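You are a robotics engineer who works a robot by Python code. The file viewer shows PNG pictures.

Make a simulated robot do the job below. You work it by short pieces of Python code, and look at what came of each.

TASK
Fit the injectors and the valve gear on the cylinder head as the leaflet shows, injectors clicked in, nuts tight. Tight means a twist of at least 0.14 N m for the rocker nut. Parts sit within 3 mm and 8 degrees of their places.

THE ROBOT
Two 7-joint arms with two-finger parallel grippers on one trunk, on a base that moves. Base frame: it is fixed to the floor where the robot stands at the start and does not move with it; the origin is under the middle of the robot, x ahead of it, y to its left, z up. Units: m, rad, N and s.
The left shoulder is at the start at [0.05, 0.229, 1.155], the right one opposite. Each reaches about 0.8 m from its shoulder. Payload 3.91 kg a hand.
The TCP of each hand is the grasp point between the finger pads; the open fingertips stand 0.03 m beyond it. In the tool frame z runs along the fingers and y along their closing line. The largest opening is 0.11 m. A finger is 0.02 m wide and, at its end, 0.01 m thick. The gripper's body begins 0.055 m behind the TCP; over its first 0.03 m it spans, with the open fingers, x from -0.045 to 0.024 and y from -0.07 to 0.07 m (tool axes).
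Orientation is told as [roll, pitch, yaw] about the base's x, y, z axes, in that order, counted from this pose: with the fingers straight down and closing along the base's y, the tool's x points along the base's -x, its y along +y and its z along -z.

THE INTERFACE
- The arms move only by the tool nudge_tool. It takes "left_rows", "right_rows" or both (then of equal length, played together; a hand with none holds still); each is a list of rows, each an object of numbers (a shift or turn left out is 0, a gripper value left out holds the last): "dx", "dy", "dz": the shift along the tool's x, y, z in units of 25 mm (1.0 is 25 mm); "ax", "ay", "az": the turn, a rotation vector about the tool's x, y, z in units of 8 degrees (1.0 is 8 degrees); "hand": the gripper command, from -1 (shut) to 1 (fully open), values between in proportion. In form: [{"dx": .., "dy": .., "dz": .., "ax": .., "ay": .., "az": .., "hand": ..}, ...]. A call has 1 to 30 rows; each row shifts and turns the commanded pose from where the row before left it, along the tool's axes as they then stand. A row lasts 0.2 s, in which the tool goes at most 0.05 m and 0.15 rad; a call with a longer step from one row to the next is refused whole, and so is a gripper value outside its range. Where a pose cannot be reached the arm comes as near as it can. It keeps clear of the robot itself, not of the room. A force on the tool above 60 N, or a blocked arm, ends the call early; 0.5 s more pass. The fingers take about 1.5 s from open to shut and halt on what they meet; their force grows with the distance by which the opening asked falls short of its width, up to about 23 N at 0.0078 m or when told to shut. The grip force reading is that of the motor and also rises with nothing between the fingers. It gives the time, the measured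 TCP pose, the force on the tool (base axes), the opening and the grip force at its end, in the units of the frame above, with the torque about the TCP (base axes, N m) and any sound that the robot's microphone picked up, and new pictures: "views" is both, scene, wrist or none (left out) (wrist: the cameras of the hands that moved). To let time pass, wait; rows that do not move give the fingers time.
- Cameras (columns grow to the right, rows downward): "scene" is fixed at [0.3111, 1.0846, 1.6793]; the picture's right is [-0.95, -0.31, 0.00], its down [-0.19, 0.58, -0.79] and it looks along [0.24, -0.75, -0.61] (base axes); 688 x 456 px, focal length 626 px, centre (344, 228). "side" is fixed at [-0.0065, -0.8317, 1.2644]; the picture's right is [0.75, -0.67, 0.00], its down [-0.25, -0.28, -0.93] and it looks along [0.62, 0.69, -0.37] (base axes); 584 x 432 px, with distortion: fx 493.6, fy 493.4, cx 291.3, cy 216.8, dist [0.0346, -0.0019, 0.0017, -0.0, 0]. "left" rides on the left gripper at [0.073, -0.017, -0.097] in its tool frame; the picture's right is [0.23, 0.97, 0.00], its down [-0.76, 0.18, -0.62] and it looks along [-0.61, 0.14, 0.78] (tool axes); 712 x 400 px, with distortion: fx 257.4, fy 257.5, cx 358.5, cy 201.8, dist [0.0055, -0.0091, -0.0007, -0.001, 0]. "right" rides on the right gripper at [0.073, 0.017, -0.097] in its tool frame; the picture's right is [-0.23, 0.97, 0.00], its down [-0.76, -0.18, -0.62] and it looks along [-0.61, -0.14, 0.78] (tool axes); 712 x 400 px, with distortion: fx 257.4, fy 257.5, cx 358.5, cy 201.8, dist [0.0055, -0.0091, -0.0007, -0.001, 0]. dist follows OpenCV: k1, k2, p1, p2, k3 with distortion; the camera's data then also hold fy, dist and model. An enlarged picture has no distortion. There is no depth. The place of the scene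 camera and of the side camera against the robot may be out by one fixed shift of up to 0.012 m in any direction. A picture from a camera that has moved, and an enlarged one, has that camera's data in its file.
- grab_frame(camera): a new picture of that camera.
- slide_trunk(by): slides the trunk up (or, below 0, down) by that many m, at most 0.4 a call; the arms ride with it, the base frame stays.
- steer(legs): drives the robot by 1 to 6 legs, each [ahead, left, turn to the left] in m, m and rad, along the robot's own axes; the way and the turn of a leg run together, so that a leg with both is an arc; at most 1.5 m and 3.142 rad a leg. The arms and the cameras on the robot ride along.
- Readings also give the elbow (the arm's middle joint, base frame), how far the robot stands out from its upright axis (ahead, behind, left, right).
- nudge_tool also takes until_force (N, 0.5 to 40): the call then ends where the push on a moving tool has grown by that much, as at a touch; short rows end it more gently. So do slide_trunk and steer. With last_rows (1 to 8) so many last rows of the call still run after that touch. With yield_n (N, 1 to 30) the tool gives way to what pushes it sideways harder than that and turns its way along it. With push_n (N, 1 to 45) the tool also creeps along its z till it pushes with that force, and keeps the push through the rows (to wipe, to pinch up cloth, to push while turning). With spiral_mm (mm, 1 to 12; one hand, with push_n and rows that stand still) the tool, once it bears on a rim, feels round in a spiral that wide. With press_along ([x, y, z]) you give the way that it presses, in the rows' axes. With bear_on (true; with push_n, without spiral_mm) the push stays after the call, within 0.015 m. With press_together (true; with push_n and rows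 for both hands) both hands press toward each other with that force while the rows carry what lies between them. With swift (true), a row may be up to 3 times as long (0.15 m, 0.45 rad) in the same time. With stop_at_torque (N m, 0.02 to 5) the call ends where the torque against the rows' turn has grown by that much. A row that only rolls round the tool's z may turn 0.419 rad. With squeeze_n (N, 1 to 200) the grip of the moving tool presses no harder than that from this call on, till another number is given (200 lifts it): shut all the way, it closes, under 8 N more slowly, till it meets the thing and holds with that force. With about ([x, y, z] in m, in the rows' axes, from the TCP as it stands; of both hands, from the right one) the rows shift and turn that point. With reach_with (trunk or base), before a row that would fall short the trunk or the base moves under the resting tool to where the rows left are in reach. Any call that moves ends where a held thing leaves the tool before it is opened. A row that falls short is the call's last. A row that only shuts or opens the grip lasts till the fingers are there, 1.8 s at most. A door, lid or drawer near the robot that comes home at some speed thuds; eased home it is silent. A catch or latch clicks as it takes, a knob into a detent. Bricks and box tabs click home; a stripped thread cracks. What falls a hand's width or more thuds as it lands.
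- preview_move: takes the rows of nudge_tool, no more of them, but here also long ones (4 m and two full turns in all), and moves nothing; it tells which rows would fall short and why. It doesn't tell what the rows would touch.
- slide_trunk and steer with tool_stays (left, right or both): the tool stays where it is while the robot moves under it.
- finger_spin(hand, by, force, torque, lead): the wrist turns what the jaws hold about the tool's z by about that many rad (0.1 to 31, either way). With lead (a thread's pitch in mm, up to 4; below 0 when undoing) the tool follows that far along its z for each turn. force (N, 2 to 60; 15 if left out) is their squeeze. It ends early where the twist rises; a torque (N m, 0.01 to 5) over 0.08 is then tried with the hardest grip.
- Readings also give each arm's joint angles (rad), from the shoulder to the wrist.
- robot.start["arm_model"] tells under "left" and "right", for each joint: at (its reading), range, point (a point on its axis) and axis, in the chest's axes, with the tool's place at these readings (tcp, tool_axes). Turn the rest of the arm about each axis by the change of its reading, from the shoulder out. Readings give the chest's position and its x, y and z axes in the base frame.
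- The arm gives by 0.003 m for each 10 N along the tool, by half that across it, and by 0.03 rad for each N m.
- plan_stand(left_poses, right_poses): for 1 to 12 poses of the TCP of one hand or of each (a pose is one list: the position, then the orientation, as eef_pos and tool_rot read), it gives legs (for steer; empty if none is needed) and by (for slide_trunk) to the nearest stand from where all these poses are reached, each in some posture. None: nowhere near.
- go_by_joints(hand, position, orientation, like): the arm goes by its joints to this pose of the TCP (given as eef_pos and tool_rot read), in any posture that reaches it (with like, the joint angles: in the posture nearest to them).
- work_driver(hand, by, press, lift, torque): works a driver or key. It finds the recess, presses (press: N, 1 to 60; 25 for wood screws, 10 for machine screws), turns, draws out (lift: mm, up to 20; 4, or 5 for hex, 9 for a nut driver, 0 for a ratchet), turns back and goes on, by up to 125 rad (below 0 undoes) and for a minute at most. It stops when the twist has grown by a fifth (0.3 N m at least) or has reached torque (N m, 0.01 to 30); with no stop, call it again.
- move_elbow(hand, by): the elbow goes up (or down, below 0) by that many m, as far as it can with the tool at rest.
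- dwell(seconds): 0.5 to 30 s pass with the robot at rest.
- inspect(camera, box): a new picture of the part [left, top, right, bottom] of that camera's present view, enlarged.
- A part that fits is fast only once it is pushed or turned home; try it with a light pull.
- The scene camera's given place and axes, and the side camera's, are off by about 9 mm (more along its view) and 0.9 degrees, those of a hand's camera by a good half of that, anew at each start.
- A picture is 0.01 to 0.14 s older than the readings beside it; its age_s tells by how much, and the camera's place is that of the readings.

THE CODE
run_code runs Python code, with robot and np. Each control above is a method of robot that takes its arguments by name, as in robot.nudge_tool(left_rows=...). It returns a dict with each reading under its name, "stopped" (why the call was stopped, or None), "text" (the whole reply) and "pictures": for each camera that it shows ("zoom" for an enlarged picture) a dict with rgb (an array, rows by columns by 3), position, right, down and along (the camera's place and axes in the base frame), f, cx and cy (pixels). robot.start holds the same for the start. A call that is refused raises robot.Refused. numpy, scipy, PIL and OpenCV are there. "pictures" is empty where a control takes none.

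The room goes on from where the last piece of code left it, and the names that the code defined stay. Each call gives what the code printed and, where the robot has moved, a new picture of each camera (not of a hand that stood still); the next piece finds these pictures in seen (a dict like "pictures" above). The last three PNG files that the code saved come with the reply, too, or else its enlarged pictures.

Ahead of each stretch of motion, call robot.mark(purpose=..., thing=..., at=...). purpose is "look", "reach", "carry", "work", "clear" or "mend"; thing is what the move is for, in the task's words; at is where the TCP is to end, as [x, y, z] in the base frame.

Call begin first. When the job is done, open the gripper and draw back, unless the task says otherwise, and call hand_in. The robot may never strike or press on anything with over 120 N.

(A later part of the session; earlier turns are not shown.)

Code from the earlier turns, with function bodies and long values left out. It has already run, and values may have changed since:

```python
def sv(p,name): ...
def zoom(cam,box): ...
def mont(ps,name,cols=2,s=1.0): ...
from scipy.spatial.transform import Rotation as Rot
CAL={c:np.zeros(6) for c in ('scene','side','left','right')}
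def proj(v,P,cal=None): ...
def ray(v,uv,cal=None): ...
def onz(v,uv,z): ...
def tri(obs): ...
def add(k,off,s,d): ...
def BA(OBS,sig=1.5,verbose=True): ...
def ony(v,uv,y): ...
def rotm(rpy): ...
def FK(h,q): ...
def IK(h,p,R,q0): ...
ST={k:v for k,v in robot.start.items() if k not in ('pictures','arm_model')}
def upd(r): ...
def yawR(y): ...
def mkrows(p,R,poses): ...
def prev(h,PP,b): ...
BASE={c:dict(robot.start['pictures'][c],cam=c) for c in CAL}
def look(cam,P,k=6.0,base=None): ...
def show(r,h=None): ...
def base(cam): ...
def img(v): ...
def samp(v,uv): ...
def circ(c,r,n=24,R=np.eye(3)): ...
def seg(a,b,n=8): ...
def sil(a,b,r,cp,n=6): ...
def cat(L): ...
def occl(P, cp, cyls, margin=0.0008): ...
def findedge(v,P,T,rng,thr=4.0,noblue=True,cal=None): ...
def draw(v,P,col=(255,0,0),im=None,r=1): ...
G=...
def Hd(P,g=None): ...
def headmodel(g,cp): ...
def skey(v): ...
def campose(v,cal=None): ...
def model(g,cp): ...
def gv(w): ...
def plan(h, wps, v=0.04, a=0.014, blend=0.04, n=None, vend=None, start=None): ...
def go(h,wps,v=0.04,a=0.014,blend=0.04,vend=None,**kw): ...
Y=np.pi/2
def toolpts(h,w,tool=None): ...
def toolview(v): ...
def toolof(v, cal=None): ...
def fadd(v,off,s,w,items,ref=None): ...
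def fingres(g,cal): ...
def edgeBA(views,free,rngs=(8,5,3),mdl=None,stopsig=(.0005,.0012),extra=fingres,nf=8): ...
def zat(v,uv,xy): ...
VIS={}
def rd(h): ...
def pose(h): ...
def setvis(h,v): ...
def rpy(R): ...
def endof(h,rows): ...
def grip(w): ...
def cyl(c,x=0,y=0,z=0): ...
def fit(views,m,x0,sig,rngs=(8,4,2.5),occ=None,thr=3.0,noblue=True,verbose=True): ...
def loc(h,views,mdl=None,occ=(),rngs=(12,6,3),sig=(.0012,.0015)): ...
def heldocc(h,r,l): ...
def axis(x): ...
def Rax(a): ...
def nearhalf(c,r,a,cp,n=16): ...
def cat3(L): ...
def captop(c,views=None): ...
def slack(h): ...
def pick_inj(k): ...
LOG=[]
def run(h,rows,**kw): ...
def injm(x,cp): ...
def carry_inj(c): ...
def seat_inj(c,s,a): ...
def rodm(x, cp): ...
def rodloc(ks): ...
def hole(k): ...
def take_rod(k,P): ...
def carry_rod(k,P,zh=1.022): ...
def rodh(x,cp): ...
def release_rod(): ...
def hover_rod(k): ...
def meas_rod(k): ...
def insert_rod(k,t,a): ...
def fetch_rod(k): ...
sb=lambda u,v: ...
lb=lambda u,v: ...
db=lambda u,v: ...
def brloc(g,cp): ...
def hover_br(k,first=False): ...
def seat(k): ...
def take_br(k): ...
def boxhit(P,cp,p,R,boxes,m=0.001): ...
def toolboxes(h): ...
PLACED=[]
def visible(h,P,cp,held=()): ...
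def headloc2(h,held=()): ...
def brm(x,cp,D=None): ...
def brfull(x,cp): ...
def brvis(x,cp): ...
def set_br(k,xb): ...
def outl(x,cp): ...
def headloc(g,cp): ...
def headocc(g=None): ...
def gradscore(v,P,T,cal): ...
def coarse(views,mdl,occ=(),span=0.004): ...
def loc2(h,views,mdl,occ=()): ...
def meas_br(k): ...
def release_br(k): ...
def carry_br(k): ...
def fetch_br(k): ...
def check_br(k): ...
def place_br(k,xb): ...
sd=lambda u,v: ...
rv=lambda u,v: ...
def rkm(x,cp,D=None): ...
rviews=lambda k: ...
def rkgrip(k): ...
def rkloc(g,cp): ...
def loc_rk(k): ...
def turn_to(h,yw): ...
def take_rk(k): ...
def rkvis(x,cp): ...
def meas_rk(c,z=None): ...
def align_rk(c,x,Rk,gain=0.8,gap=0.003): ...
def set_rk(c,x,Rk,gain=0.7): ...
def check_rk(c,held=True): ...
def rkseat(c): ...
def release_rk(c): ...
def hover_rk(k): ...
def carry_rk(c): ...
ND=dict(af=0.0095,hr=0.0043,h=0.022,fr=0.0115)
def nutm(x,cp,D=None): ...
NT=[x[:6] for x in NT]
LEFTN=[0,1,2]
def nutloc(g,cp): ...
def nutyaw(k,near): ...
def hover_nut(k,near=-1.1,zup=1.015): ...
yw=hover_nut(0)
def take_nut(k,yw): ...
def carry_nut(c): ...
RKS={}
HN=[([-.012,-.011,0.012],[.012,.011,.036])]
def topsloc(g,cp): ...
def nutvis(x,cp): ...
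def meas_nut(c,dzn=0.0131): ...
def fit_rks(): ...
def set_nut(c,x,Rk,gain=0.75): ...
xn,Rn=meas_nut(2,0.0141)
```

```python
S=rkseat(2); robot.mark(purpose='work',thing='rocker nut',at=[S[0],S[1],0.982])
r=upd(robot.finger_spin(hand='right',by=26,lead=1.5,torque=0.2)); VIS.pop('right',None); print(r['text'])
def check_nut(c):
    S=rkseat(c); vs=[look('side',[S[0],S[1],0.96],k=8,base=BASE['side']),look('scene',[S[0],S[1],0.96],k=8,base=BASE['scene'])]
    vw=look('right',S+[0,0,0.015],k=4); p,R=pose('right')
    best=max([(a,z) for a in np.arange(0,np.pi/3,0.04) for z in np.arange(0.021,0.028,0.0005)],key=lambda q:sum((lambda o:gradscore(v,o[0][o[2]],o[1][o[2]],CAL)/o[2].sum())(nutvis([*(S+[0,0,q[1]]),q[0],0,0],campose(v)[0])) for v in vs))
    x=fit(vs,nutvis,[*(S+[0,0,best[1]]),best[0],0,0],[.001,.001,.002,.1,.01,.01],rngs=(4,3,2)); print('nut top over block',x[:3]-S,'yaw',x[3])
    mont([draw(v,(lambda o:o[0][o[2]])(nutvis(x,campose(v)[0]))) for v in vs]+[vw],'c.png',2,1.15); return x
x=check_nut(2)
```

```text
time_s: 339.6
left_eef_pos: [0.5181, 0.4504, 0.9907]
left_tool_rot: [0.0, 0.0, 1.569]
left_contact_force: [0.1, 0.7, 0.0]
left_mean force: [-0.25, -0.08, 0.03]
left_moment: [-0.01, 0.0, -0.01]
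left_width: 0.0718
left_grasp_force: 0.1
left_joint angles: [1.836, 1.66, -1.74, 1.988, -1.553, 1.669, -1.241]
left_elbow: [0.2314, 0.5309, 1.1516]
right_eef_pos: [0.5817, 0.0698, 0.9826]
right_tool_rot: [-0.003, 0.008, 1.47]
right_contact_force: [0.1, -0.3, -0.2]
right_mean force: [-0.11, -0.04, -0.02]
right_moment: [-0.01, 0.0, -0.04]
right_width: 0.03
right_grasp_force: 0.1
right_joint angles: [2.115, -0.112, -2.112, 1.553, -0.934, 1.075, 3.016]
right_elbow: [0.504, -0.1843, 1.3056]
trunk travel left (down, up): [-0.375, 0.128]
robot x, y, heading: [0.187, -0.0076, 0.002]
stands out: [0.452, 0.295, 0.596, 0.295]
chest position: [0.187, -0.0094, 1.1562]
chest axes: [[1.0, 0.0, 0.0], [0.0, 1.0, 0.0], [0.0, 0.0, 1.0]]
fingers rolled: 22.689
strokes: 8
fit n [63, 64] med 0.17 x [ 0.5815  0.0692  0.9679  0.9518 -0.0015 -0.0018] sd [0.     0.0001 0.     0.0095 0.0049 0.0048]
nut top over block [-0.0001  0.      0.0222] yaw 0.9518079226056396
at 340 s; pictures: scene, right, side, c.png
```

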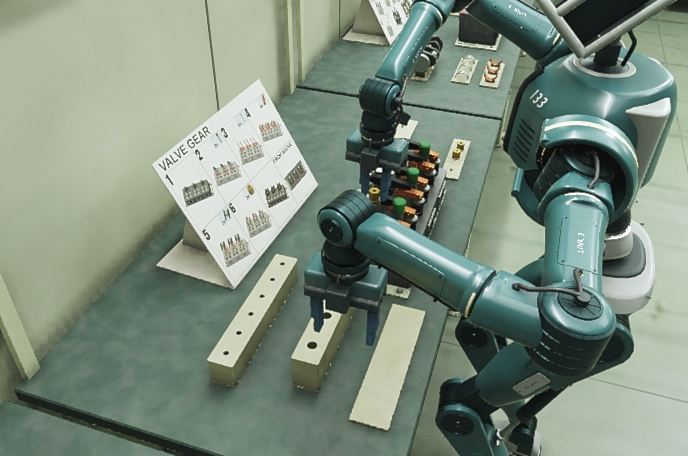

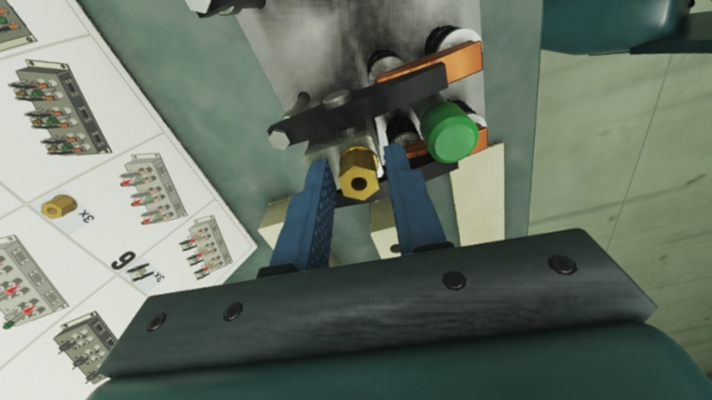

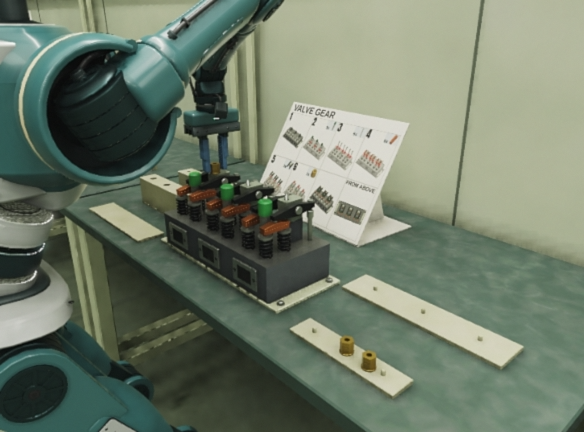

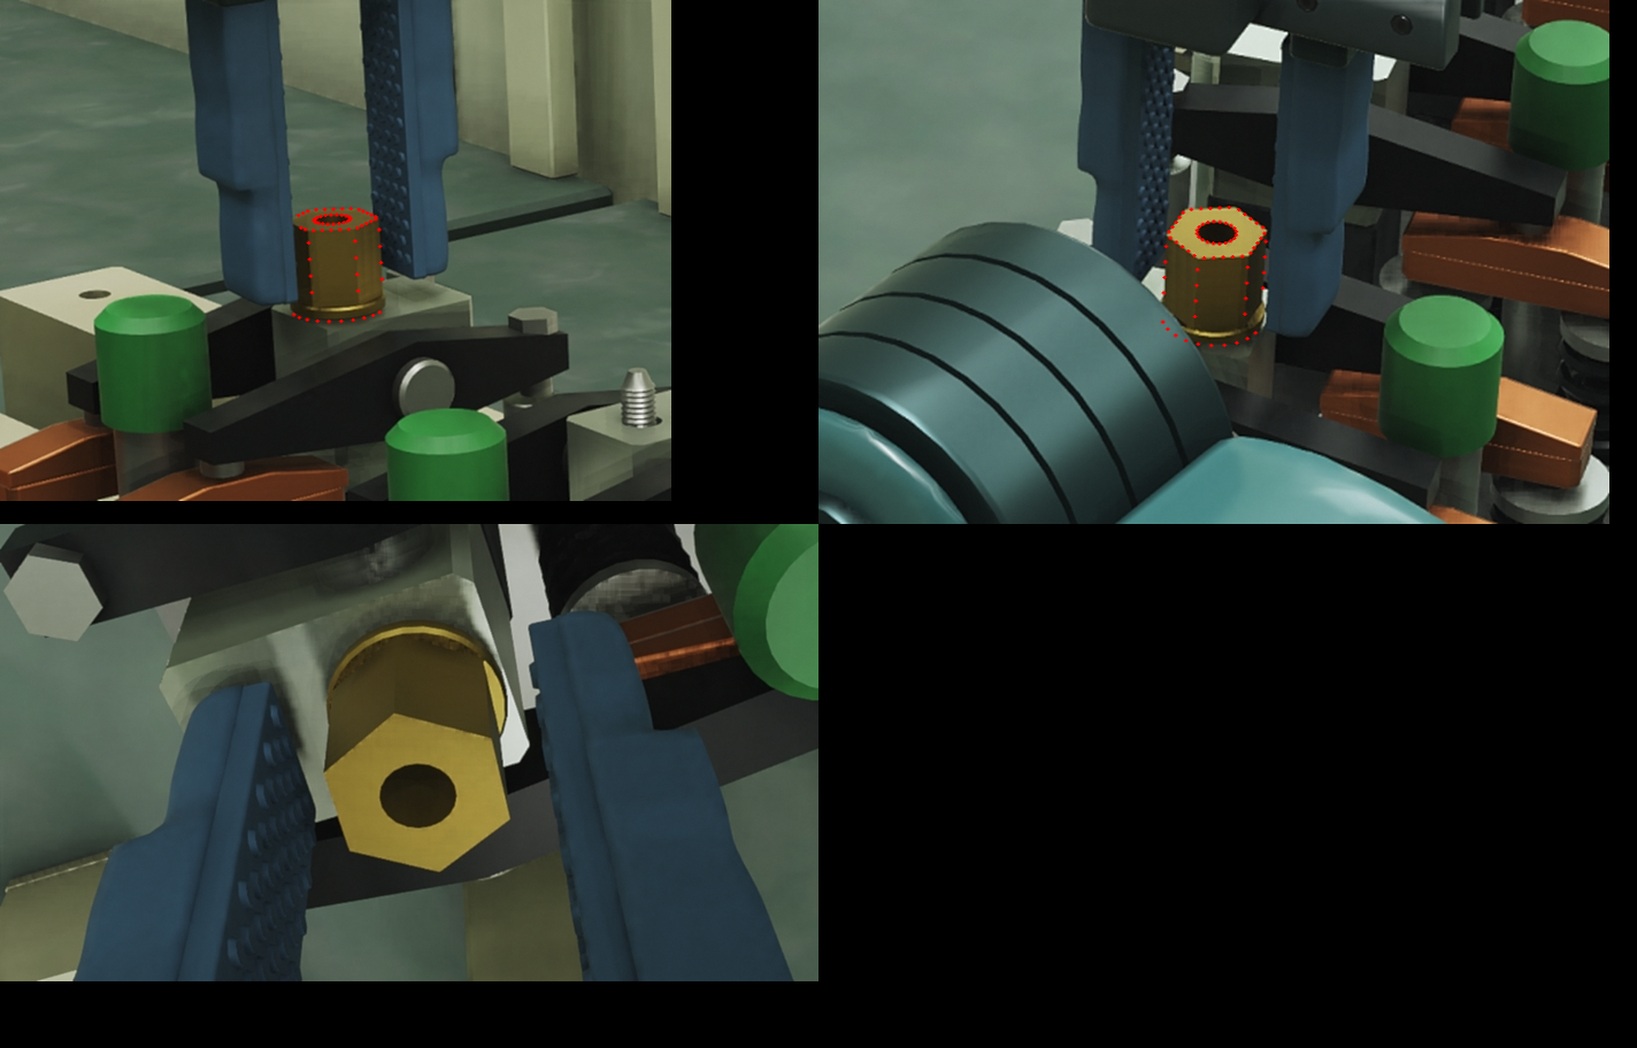

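```python
print({k:v for k,v in r.items() if k in('stopped',) or k not in robot.start})
print(robot.finger_spin.__doc__)
```

```text
{'stopped': None, 'left_mean force': [-0.25, -0.08, 0.03], 'right_mean force': [-0.11, -0.04, -0.02], 'fingers rolled': 22.689, 'strokes': 8}
None
at 340 s; pictures: none, as the robot has not moved
```

```python
robot.mark(purpose='work',thing='rocker nut',at=[S[0],S[1],0.982])
r=upd(robot.finger_spin(hand='right',by=4,lead=1.5,torque=0.2)); VIS.pop('right',None); show(r,'right'); print(r['right_joint angles'])
x=check_nut(2)
```

```text
{'time_s': 360.9, 'eef_pos': [0.5812, 0.0697, 0.9823], 'tool_rot': [0.0, -0.003, 2.975], 'contact_force': [0.3, -0.5, -0.3], 'moment': [-0.01, 0.0, 0.01], 'width': 0.03, 'grasp_force': 0.1} STOP: the twist at the wrist rose to the torque asked for
  extra {'left_mean force': [0.14, 0.15, 0.15], 'right_mean force': [-0.32, -0.22, 0.17], 'fingers rolled': 2.356, 'strokes': 3}
[1.901, -0.012, -1.876, 1.552, -1.216, 1.285, 1.63]
fit n [18, 13] med 0.18 x [ 0.5815  0.0692  0.9676  0.38   -0.0008 -0.002 ] sd [0.0001 0.0002 0.0001 0.0228 0.0095 0.0087]
nut top over block [-0.0001  0.      0.0219] yaw 0.3800275511616376
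at 361 s; pictures: scene, right, side, c.png
```

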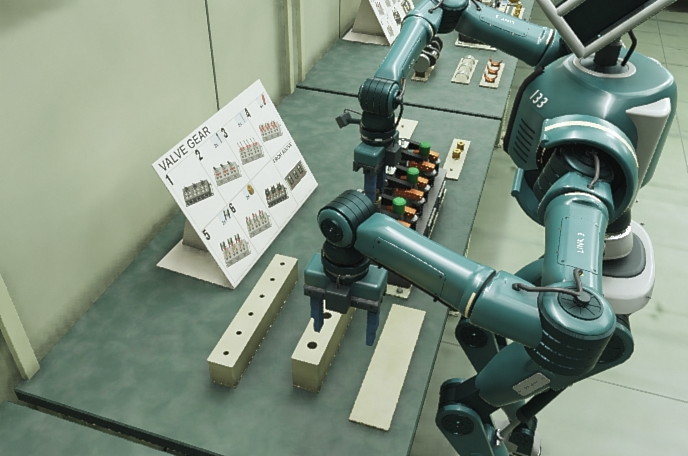

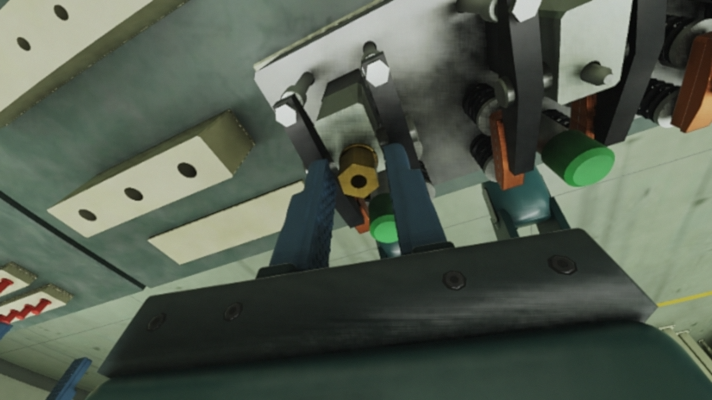

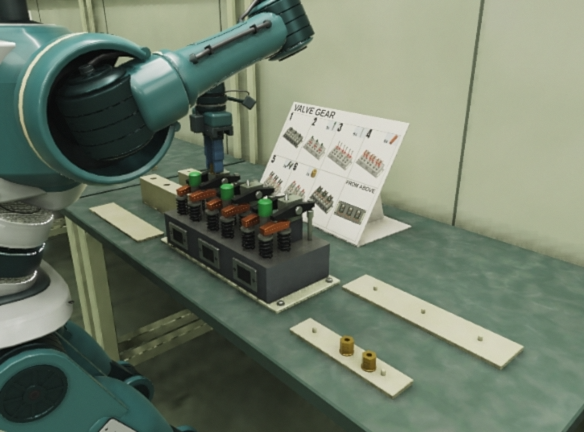

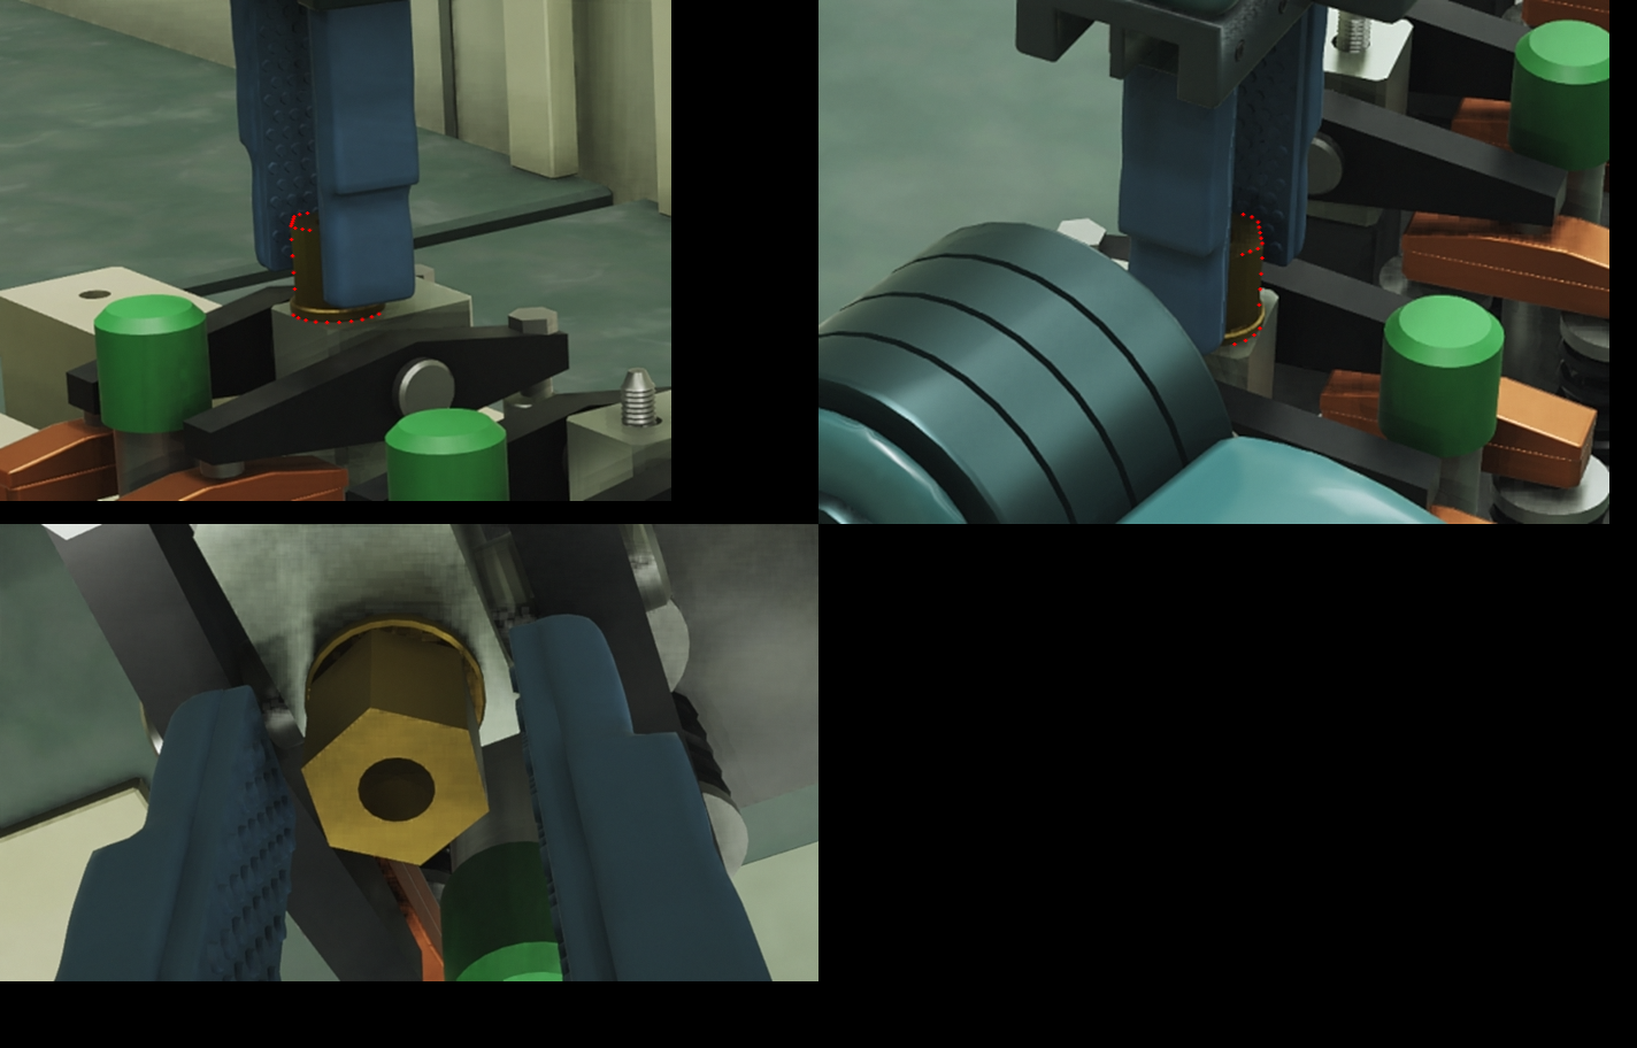

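```python
def next_nut(k,c,near=-1.1):
    S=rkseat(c+1); p,R=pose('right'); VIS['right']=(np.array([S[0],S[1],p[2]]),R)
    PLACED.append((S,np.eye(3),[([-.01,-.01,0],[.01,.01,.022])]))
    yw=hover_nut(k,near,zup=1.025); take_nut(k,yw); carry_nut(c); return meas_nut(c,0.0138)
xn,Rn=next_nut(1,1); print('cmd vs vis',(pose('right')[0]-LOG[-1][2][0])*1000, ST['right_joint angles'])
```

```text
{'time_s': 366.7, 'eef_pos': [0.4819, -0.4189, 0.851], 'tool_rot': [0.0, 0.001, -1.052], 'contact_force': [0.1, -0.8, 0.4], 'moment': [-0.01, 0.0, -0.01], 'width': 0.0357, 'grasp_force': 0.0} STOP: None
  extra {"right joints allow a turn about the tool's z of": [4.538, -1.396]}
   err mm [-1.   0.1 -1.7] rot [-0.001  0.001  0.001]
loc n [125] med 0.25 stop [ 0.0005  0.0004  0.0009 -0.     -0.0004  0.0004]
right vis [ 0.4825 -0.4194  0.8517] [-0.0044  0.0001 -1.0492] bias [ 0.0006 -0.0005  0.0007]
{'time_s': 368.5, 'eef_pos': [0.4826, -0.4198, 0.8241], 'tool_rot': [-0.002, 0.001, -1.052], 'contact_force': [-0.4, -0.2, 0.6], 'moment': [-0.03, 0.01, 0.02], 'width': 0.0185, 'grasp_force': 23.6} STOP: None
  extra {'left_mean force': [-0.08, -0.01, 0.37], 'right_mean force': [-0.08, -0.19, -0.07], "right joints allow a turn about the tool's z of": [4.538, -1.396]}
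   err mm [ 0.8 -0.1  2.2] rot [-0.001  0.002  0.   ]
{'time_s': 372.6, 'eef_pos': [0.5822, -0.0509, 1.0022], 'tool_rot': [-0.002, 0.001, -1.052], 'contact_force': [0.1, 0.4, -0.1], 'moment': [0.0, -0.04, 0.01], 'width': 0.0185, 'grasp_force': 23.5} STOP: None
  extra {"right joints allow a turn about the tool's z of": [4.189, -2.269]}
   err mm [ 1.3 -0.7  3.9] rot [-0.001  0.002  0.   ]
loc n [182] med 0.18 stop [ 0.001   0.0004  0.0022  0.0008 -0.0001  0.001 ]
right vis [ 0.5823 -0.0514  1.0016] [-0.0019 -0.0012 -1.0497] bias [ 0.0001 -0.0005 -0.0006]
fit n [46, 14, 53] med 0.28 x [ 0.5825 -0.0517  0.988   0.5197 -0.0037  0.004 ] sd [0.     0.0001 0.0001 0.0093 0.0037 0.0044]
top off [ 0.0009 -0.0011  0.0423] bottom off [ 0.0008 -0.0012  0.0203] in hand [-0.0003  0.      0.0136] tcp off [ 0.0008 -0.0008  0.0559]
cmd vs vis [ 0.763  -0.7661  2.6048] [1.845, 0.403, -1.756, 1.868, -1.349, 1.428, -0.665]
at 373 s; pictures: scene, right, side, b.png, a.png
```

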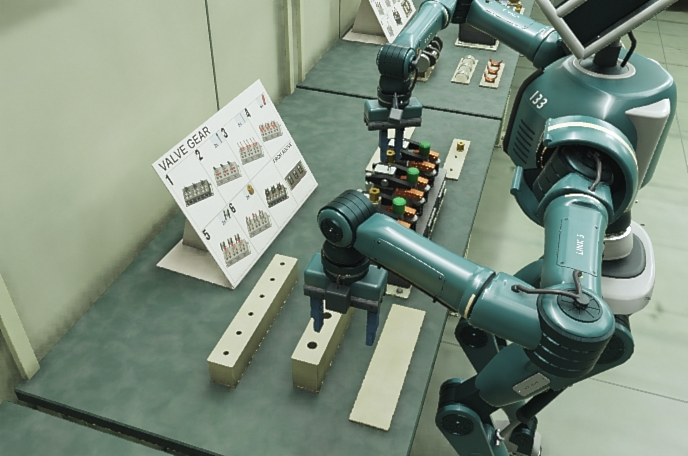

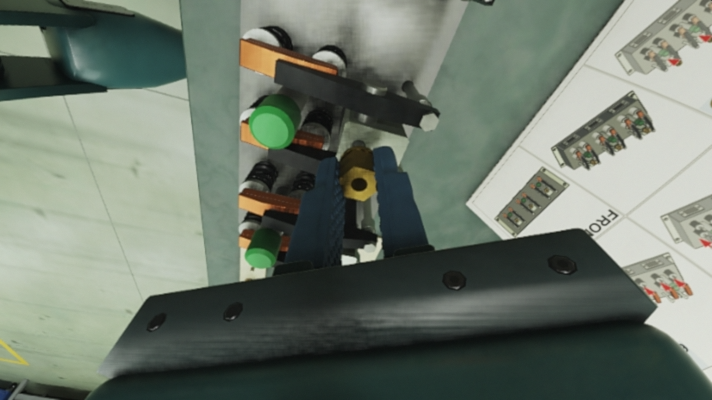

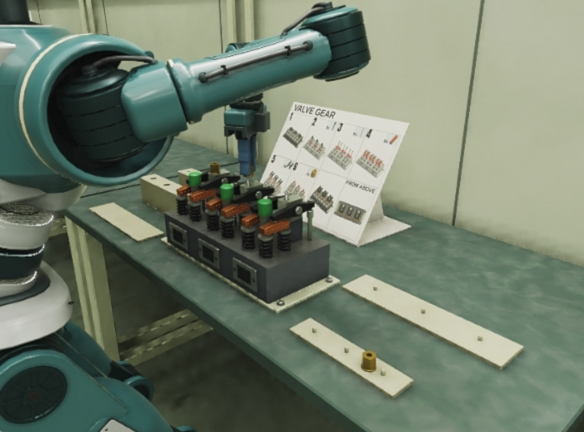

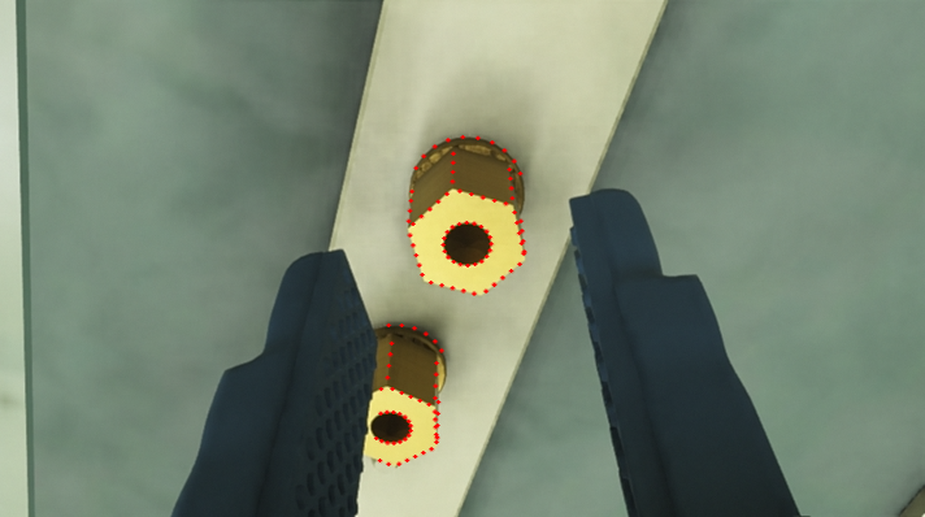

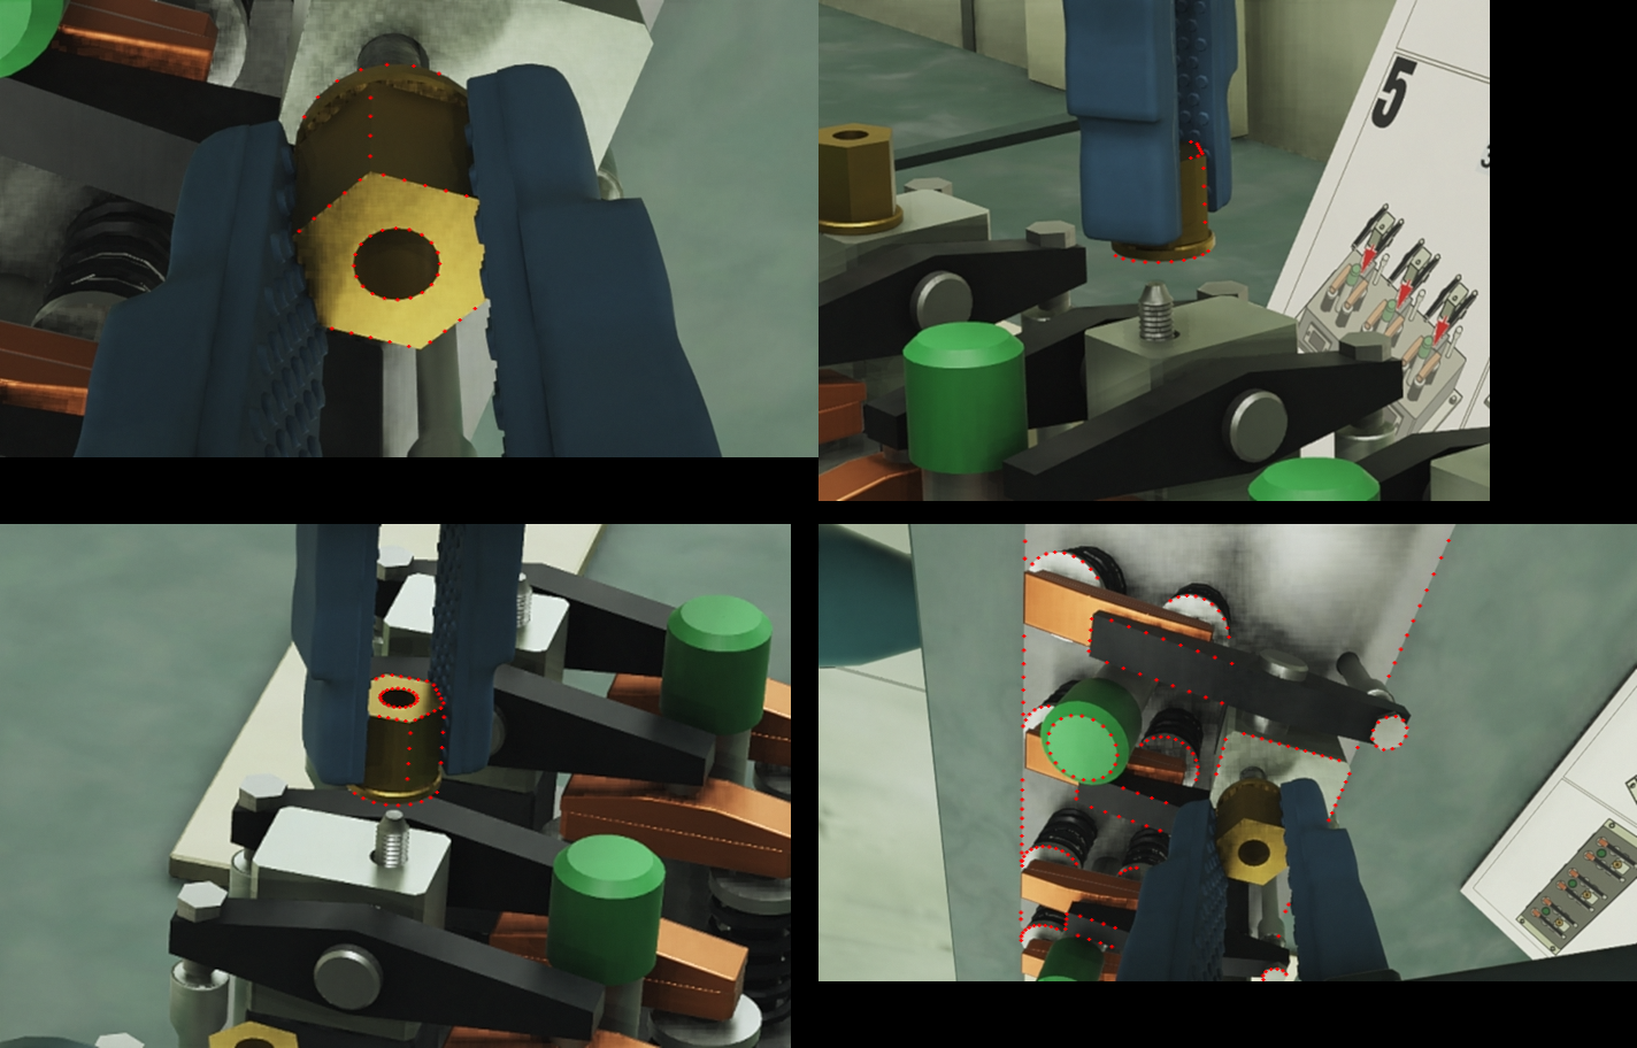

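```python
def run_nut(c,xn,Rn):
    set_nut(c,xn,Rn); xn,Rn=meas_nut(c,0.0138); S=rkseat(c); d=xn[:3]-S
    if np.hypot(*d[:2])>0.0007 or not 0.025<d[2]<0.0282: print('not on the thread'); return None
    robot.mark(purpose='work',thing='rocker nut',at=[S[0],S[1],0.982])
    r=upd(robot.finger_spin(hand='right',by=31,lead=1.5,torque=0.2)); VIS.pop('right',None); show(r,'right'); print(r['right_joint angles'])
    check_nut(c); return r
r=run_nut(1,xn,Rn)
```

```text
{'time_s': 374.7, 'eef_pos': [0.5814, -0.0492, 0.987], 'tool_rot': [0.0, 0.001, -1.052], 'contact_force': [0.3, 0.5, 0.0], 'moment': [0.0, -0.03, -0.02], 'width': 0.0185, 'grasp_force': 23.1} STOP: stopped in row 8 (right hand): the force on the tool changed by as much as was asked; the commanded pose now lies on the row's line, as far along as the tool got
  extra {"right joints allow a turn about the tool's z of": [4.189, -2.269], 'stopped in row 8 (right hand)': "the force on the tool changed by as much as was asked; the commanded pose now lies on the row's line, as far along as the tool got"}
   err mm [-0.2  0.8  6.1] rot [ 0.001 -0.002  0.   ]
bottom over block 0.005144768501534558
loc n [154] med 0.17 stop [ 0.0001  0.0013  0.0006 -0.0001 -0.0001  0.0015]
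right vis [ 0.5813 -0.0501  0.9864] [-0.0014 -0.0001 -1.0495] bias [-0.0001 -0.0009 -0.0006]
fit n [46, 22, 54] med 0.4 x [ 0.5815 -0.0506  0.9725  0.5205 -0.0015 -0.0017] sd [0.     0.0001 0.0001 0.0078 0.0037 0.0052]
top off [-0.      0.      0.0268] bottom off [0.     0.     0.0048] in hand [-0.0005 -0.      0.0139] tcp off [-0.0003  0.0005  0.0407]
{'time_s': 439.4, 'eef_pos': [0.5817, -0.0506, 0.9839], 'tool_rot': [0.002, -0.002, 1.601], 'contact_force': [0.4, 0.0, 0.2], 'moment': [0.02, 0.0, -0.03], 'width': 0.0295, 'grasp_force': 0.0} STOP: None
  extra {'left_mean force': [-0.1, -0.17, -0.2], 'right_mean force': [-0.21, 0.13, -0.07], 'fingers rolled': 22.689, 'strokes': 8}
[1.475, 0.407, -1.405, 1.876, -1.616, 1.717, 2.998]
fit n [53, 65] med 0.19 x [ 0.5814 -0.0506  0.9679  0.0314 -0.0023 -0.0002] sd [0.0001 0.0001 0.     0.008  0.0052 0.005 ]
nut top over block [-0.0001  0.      0.0222] yaw 0.031425997734617385
at 439 s; pictures: scene, right, side, a.png, c.png
```

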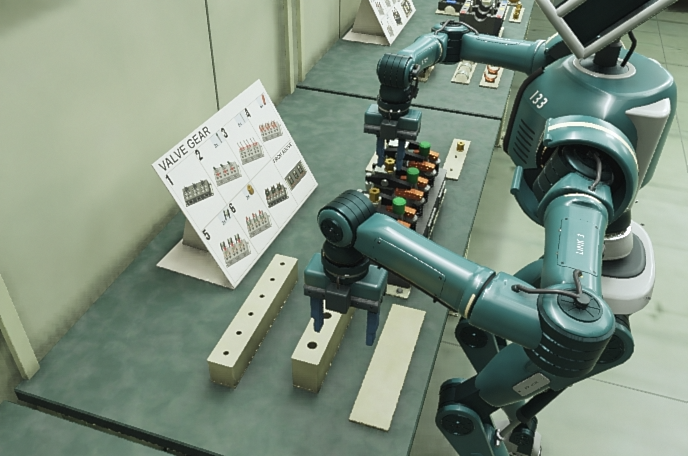

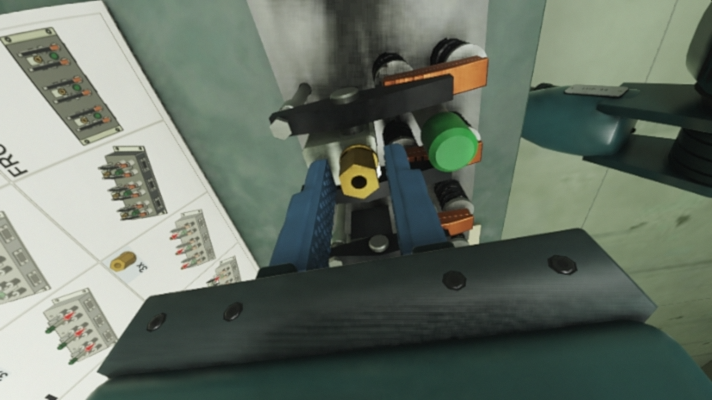

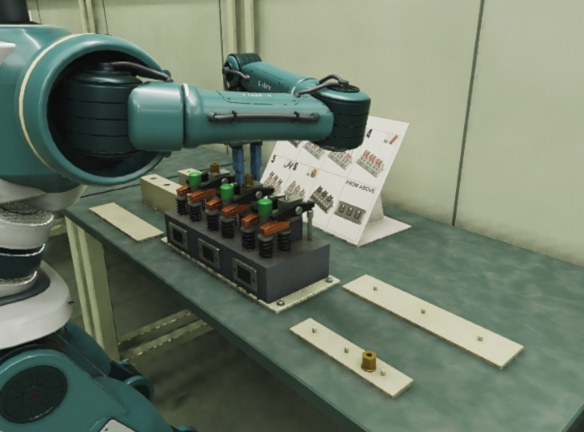

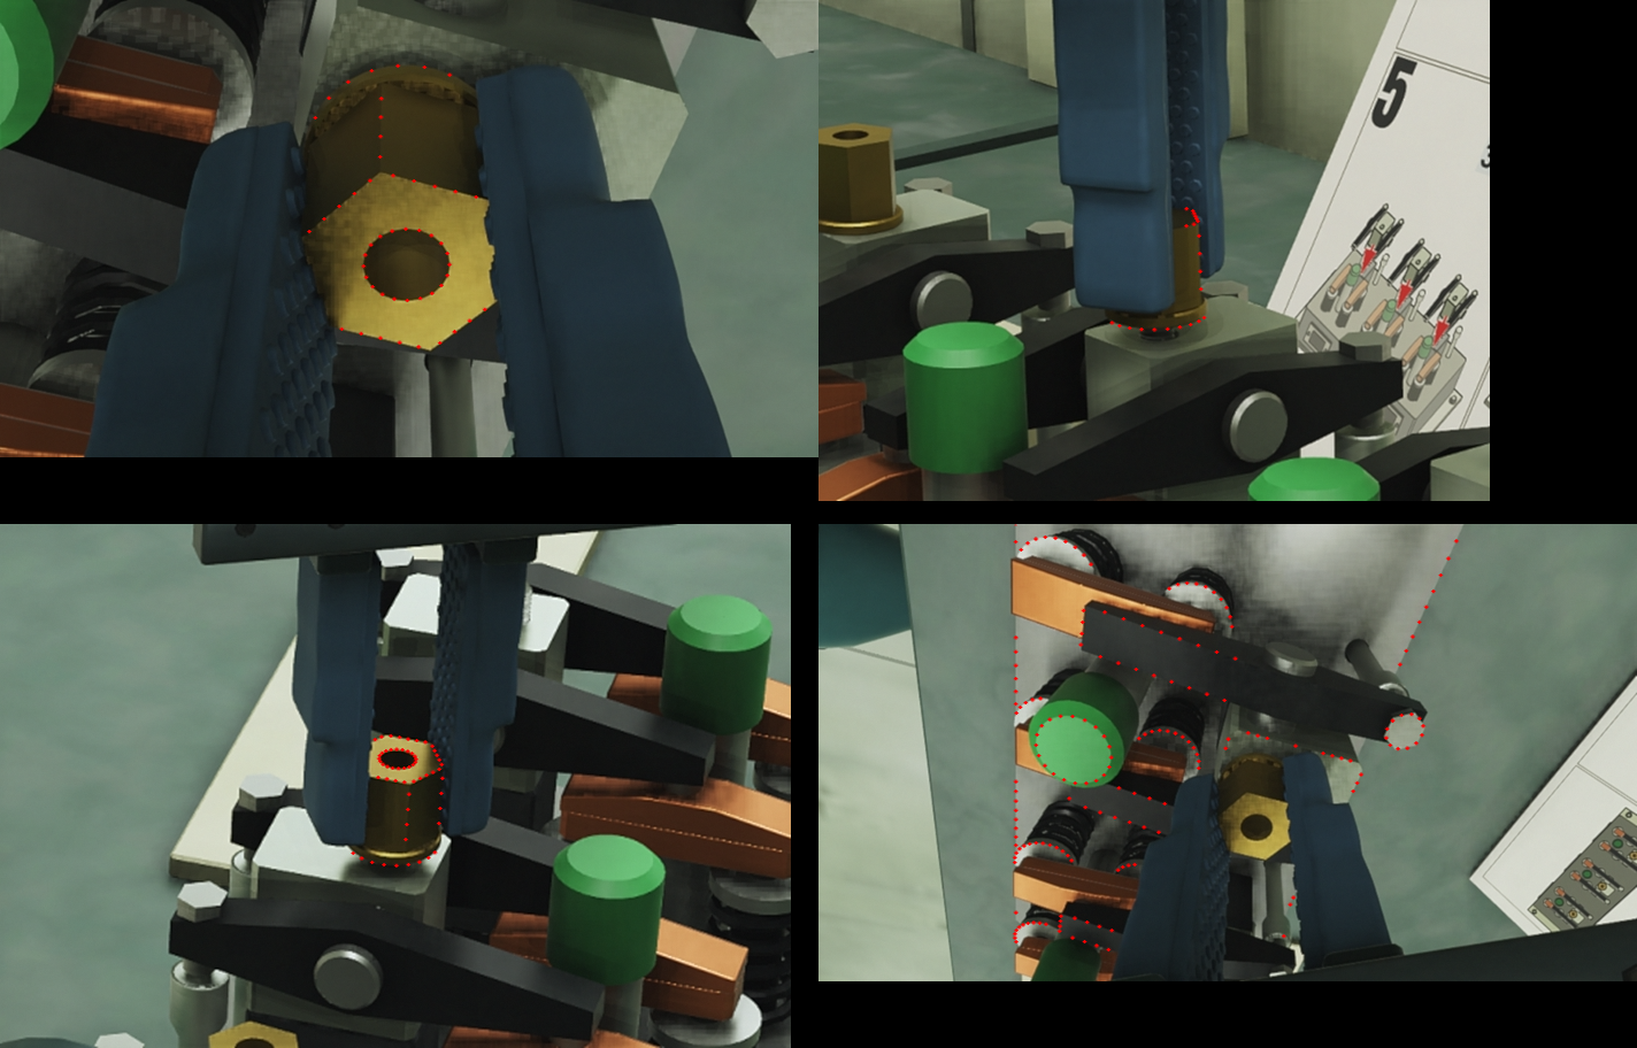

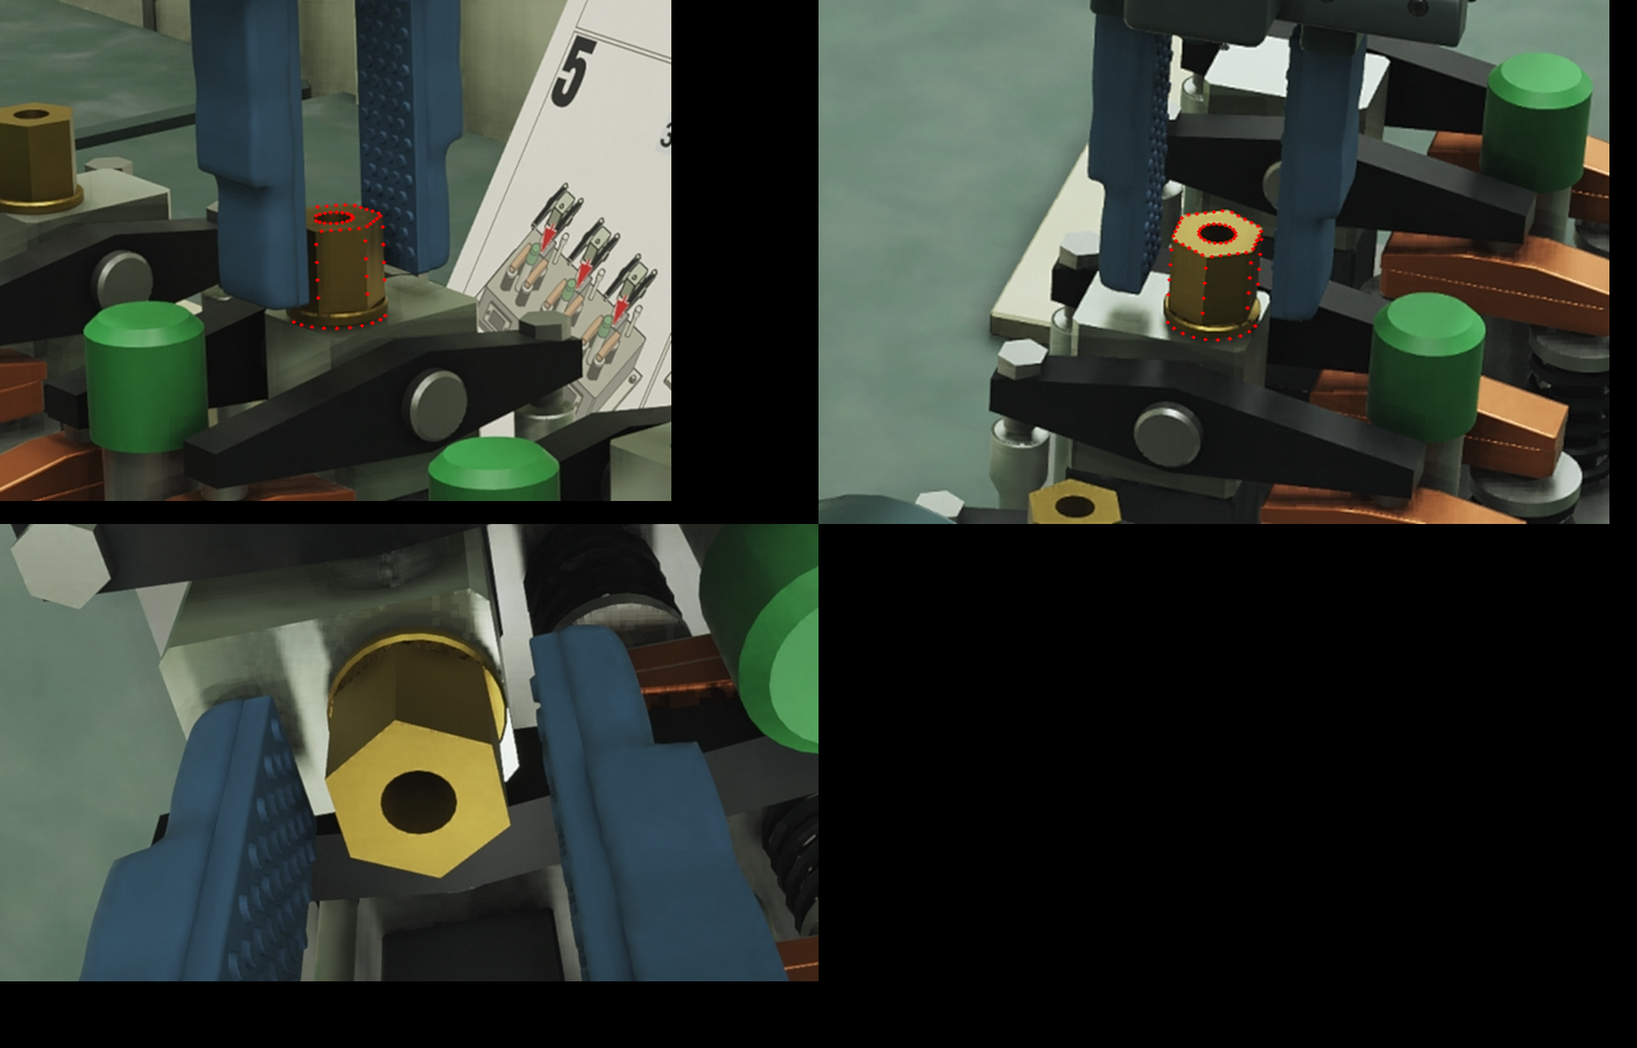

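```python
S=rkseat(1); robot.mark(purpose='work',thing='rocker nut',at=[S[0],S[1],0.982])
r=upd(robot.finger_spin(hand='right',by=4,lead=1.5,torque=0.2)); VIS.pop('right',None); show(r,'right'); print(r['right_joint angles'],r['right_elbow'])
x=check_nut(1)
```

```text
{'time_s': 467.5, 'eef_pos': [0.5816, -0.0502, 0.9835], 'tool_rot': [0.0, -0.007, -1.291], 'contact_force': [0.3, 0.0, -0.6], 'moment': [-0.02, -0.01, 0.01], 'width': 0.0295, 'grasp_force': 0.1} STOP: the twist at the wrist rose to the torque asked for
  extra {'left_mean force': [-0.02, -0.22, 0.05], 'right_mean force': [-0.05, 0.12, 0.07], 'fingers rolled': 2.862, 'strokes': 4}
[1.485, 0.401, -1.421, 1.874, -1.614, 1.712, -0.386] [0.5297, -0.3426, 1.1342]
fit n [39, 71] med 0.23 x [ 0.5814 -0.0506  0.9673  0.2869 -0.0035  0.0003] sd [0.0001 0.0001 0.     0.0094 0.0055 0.0056]
nut top over block [-0.0001  0.0001  0.0217] yaw 0.286926721389883
at 468 s; pictures: scene, right, side, c.png
```

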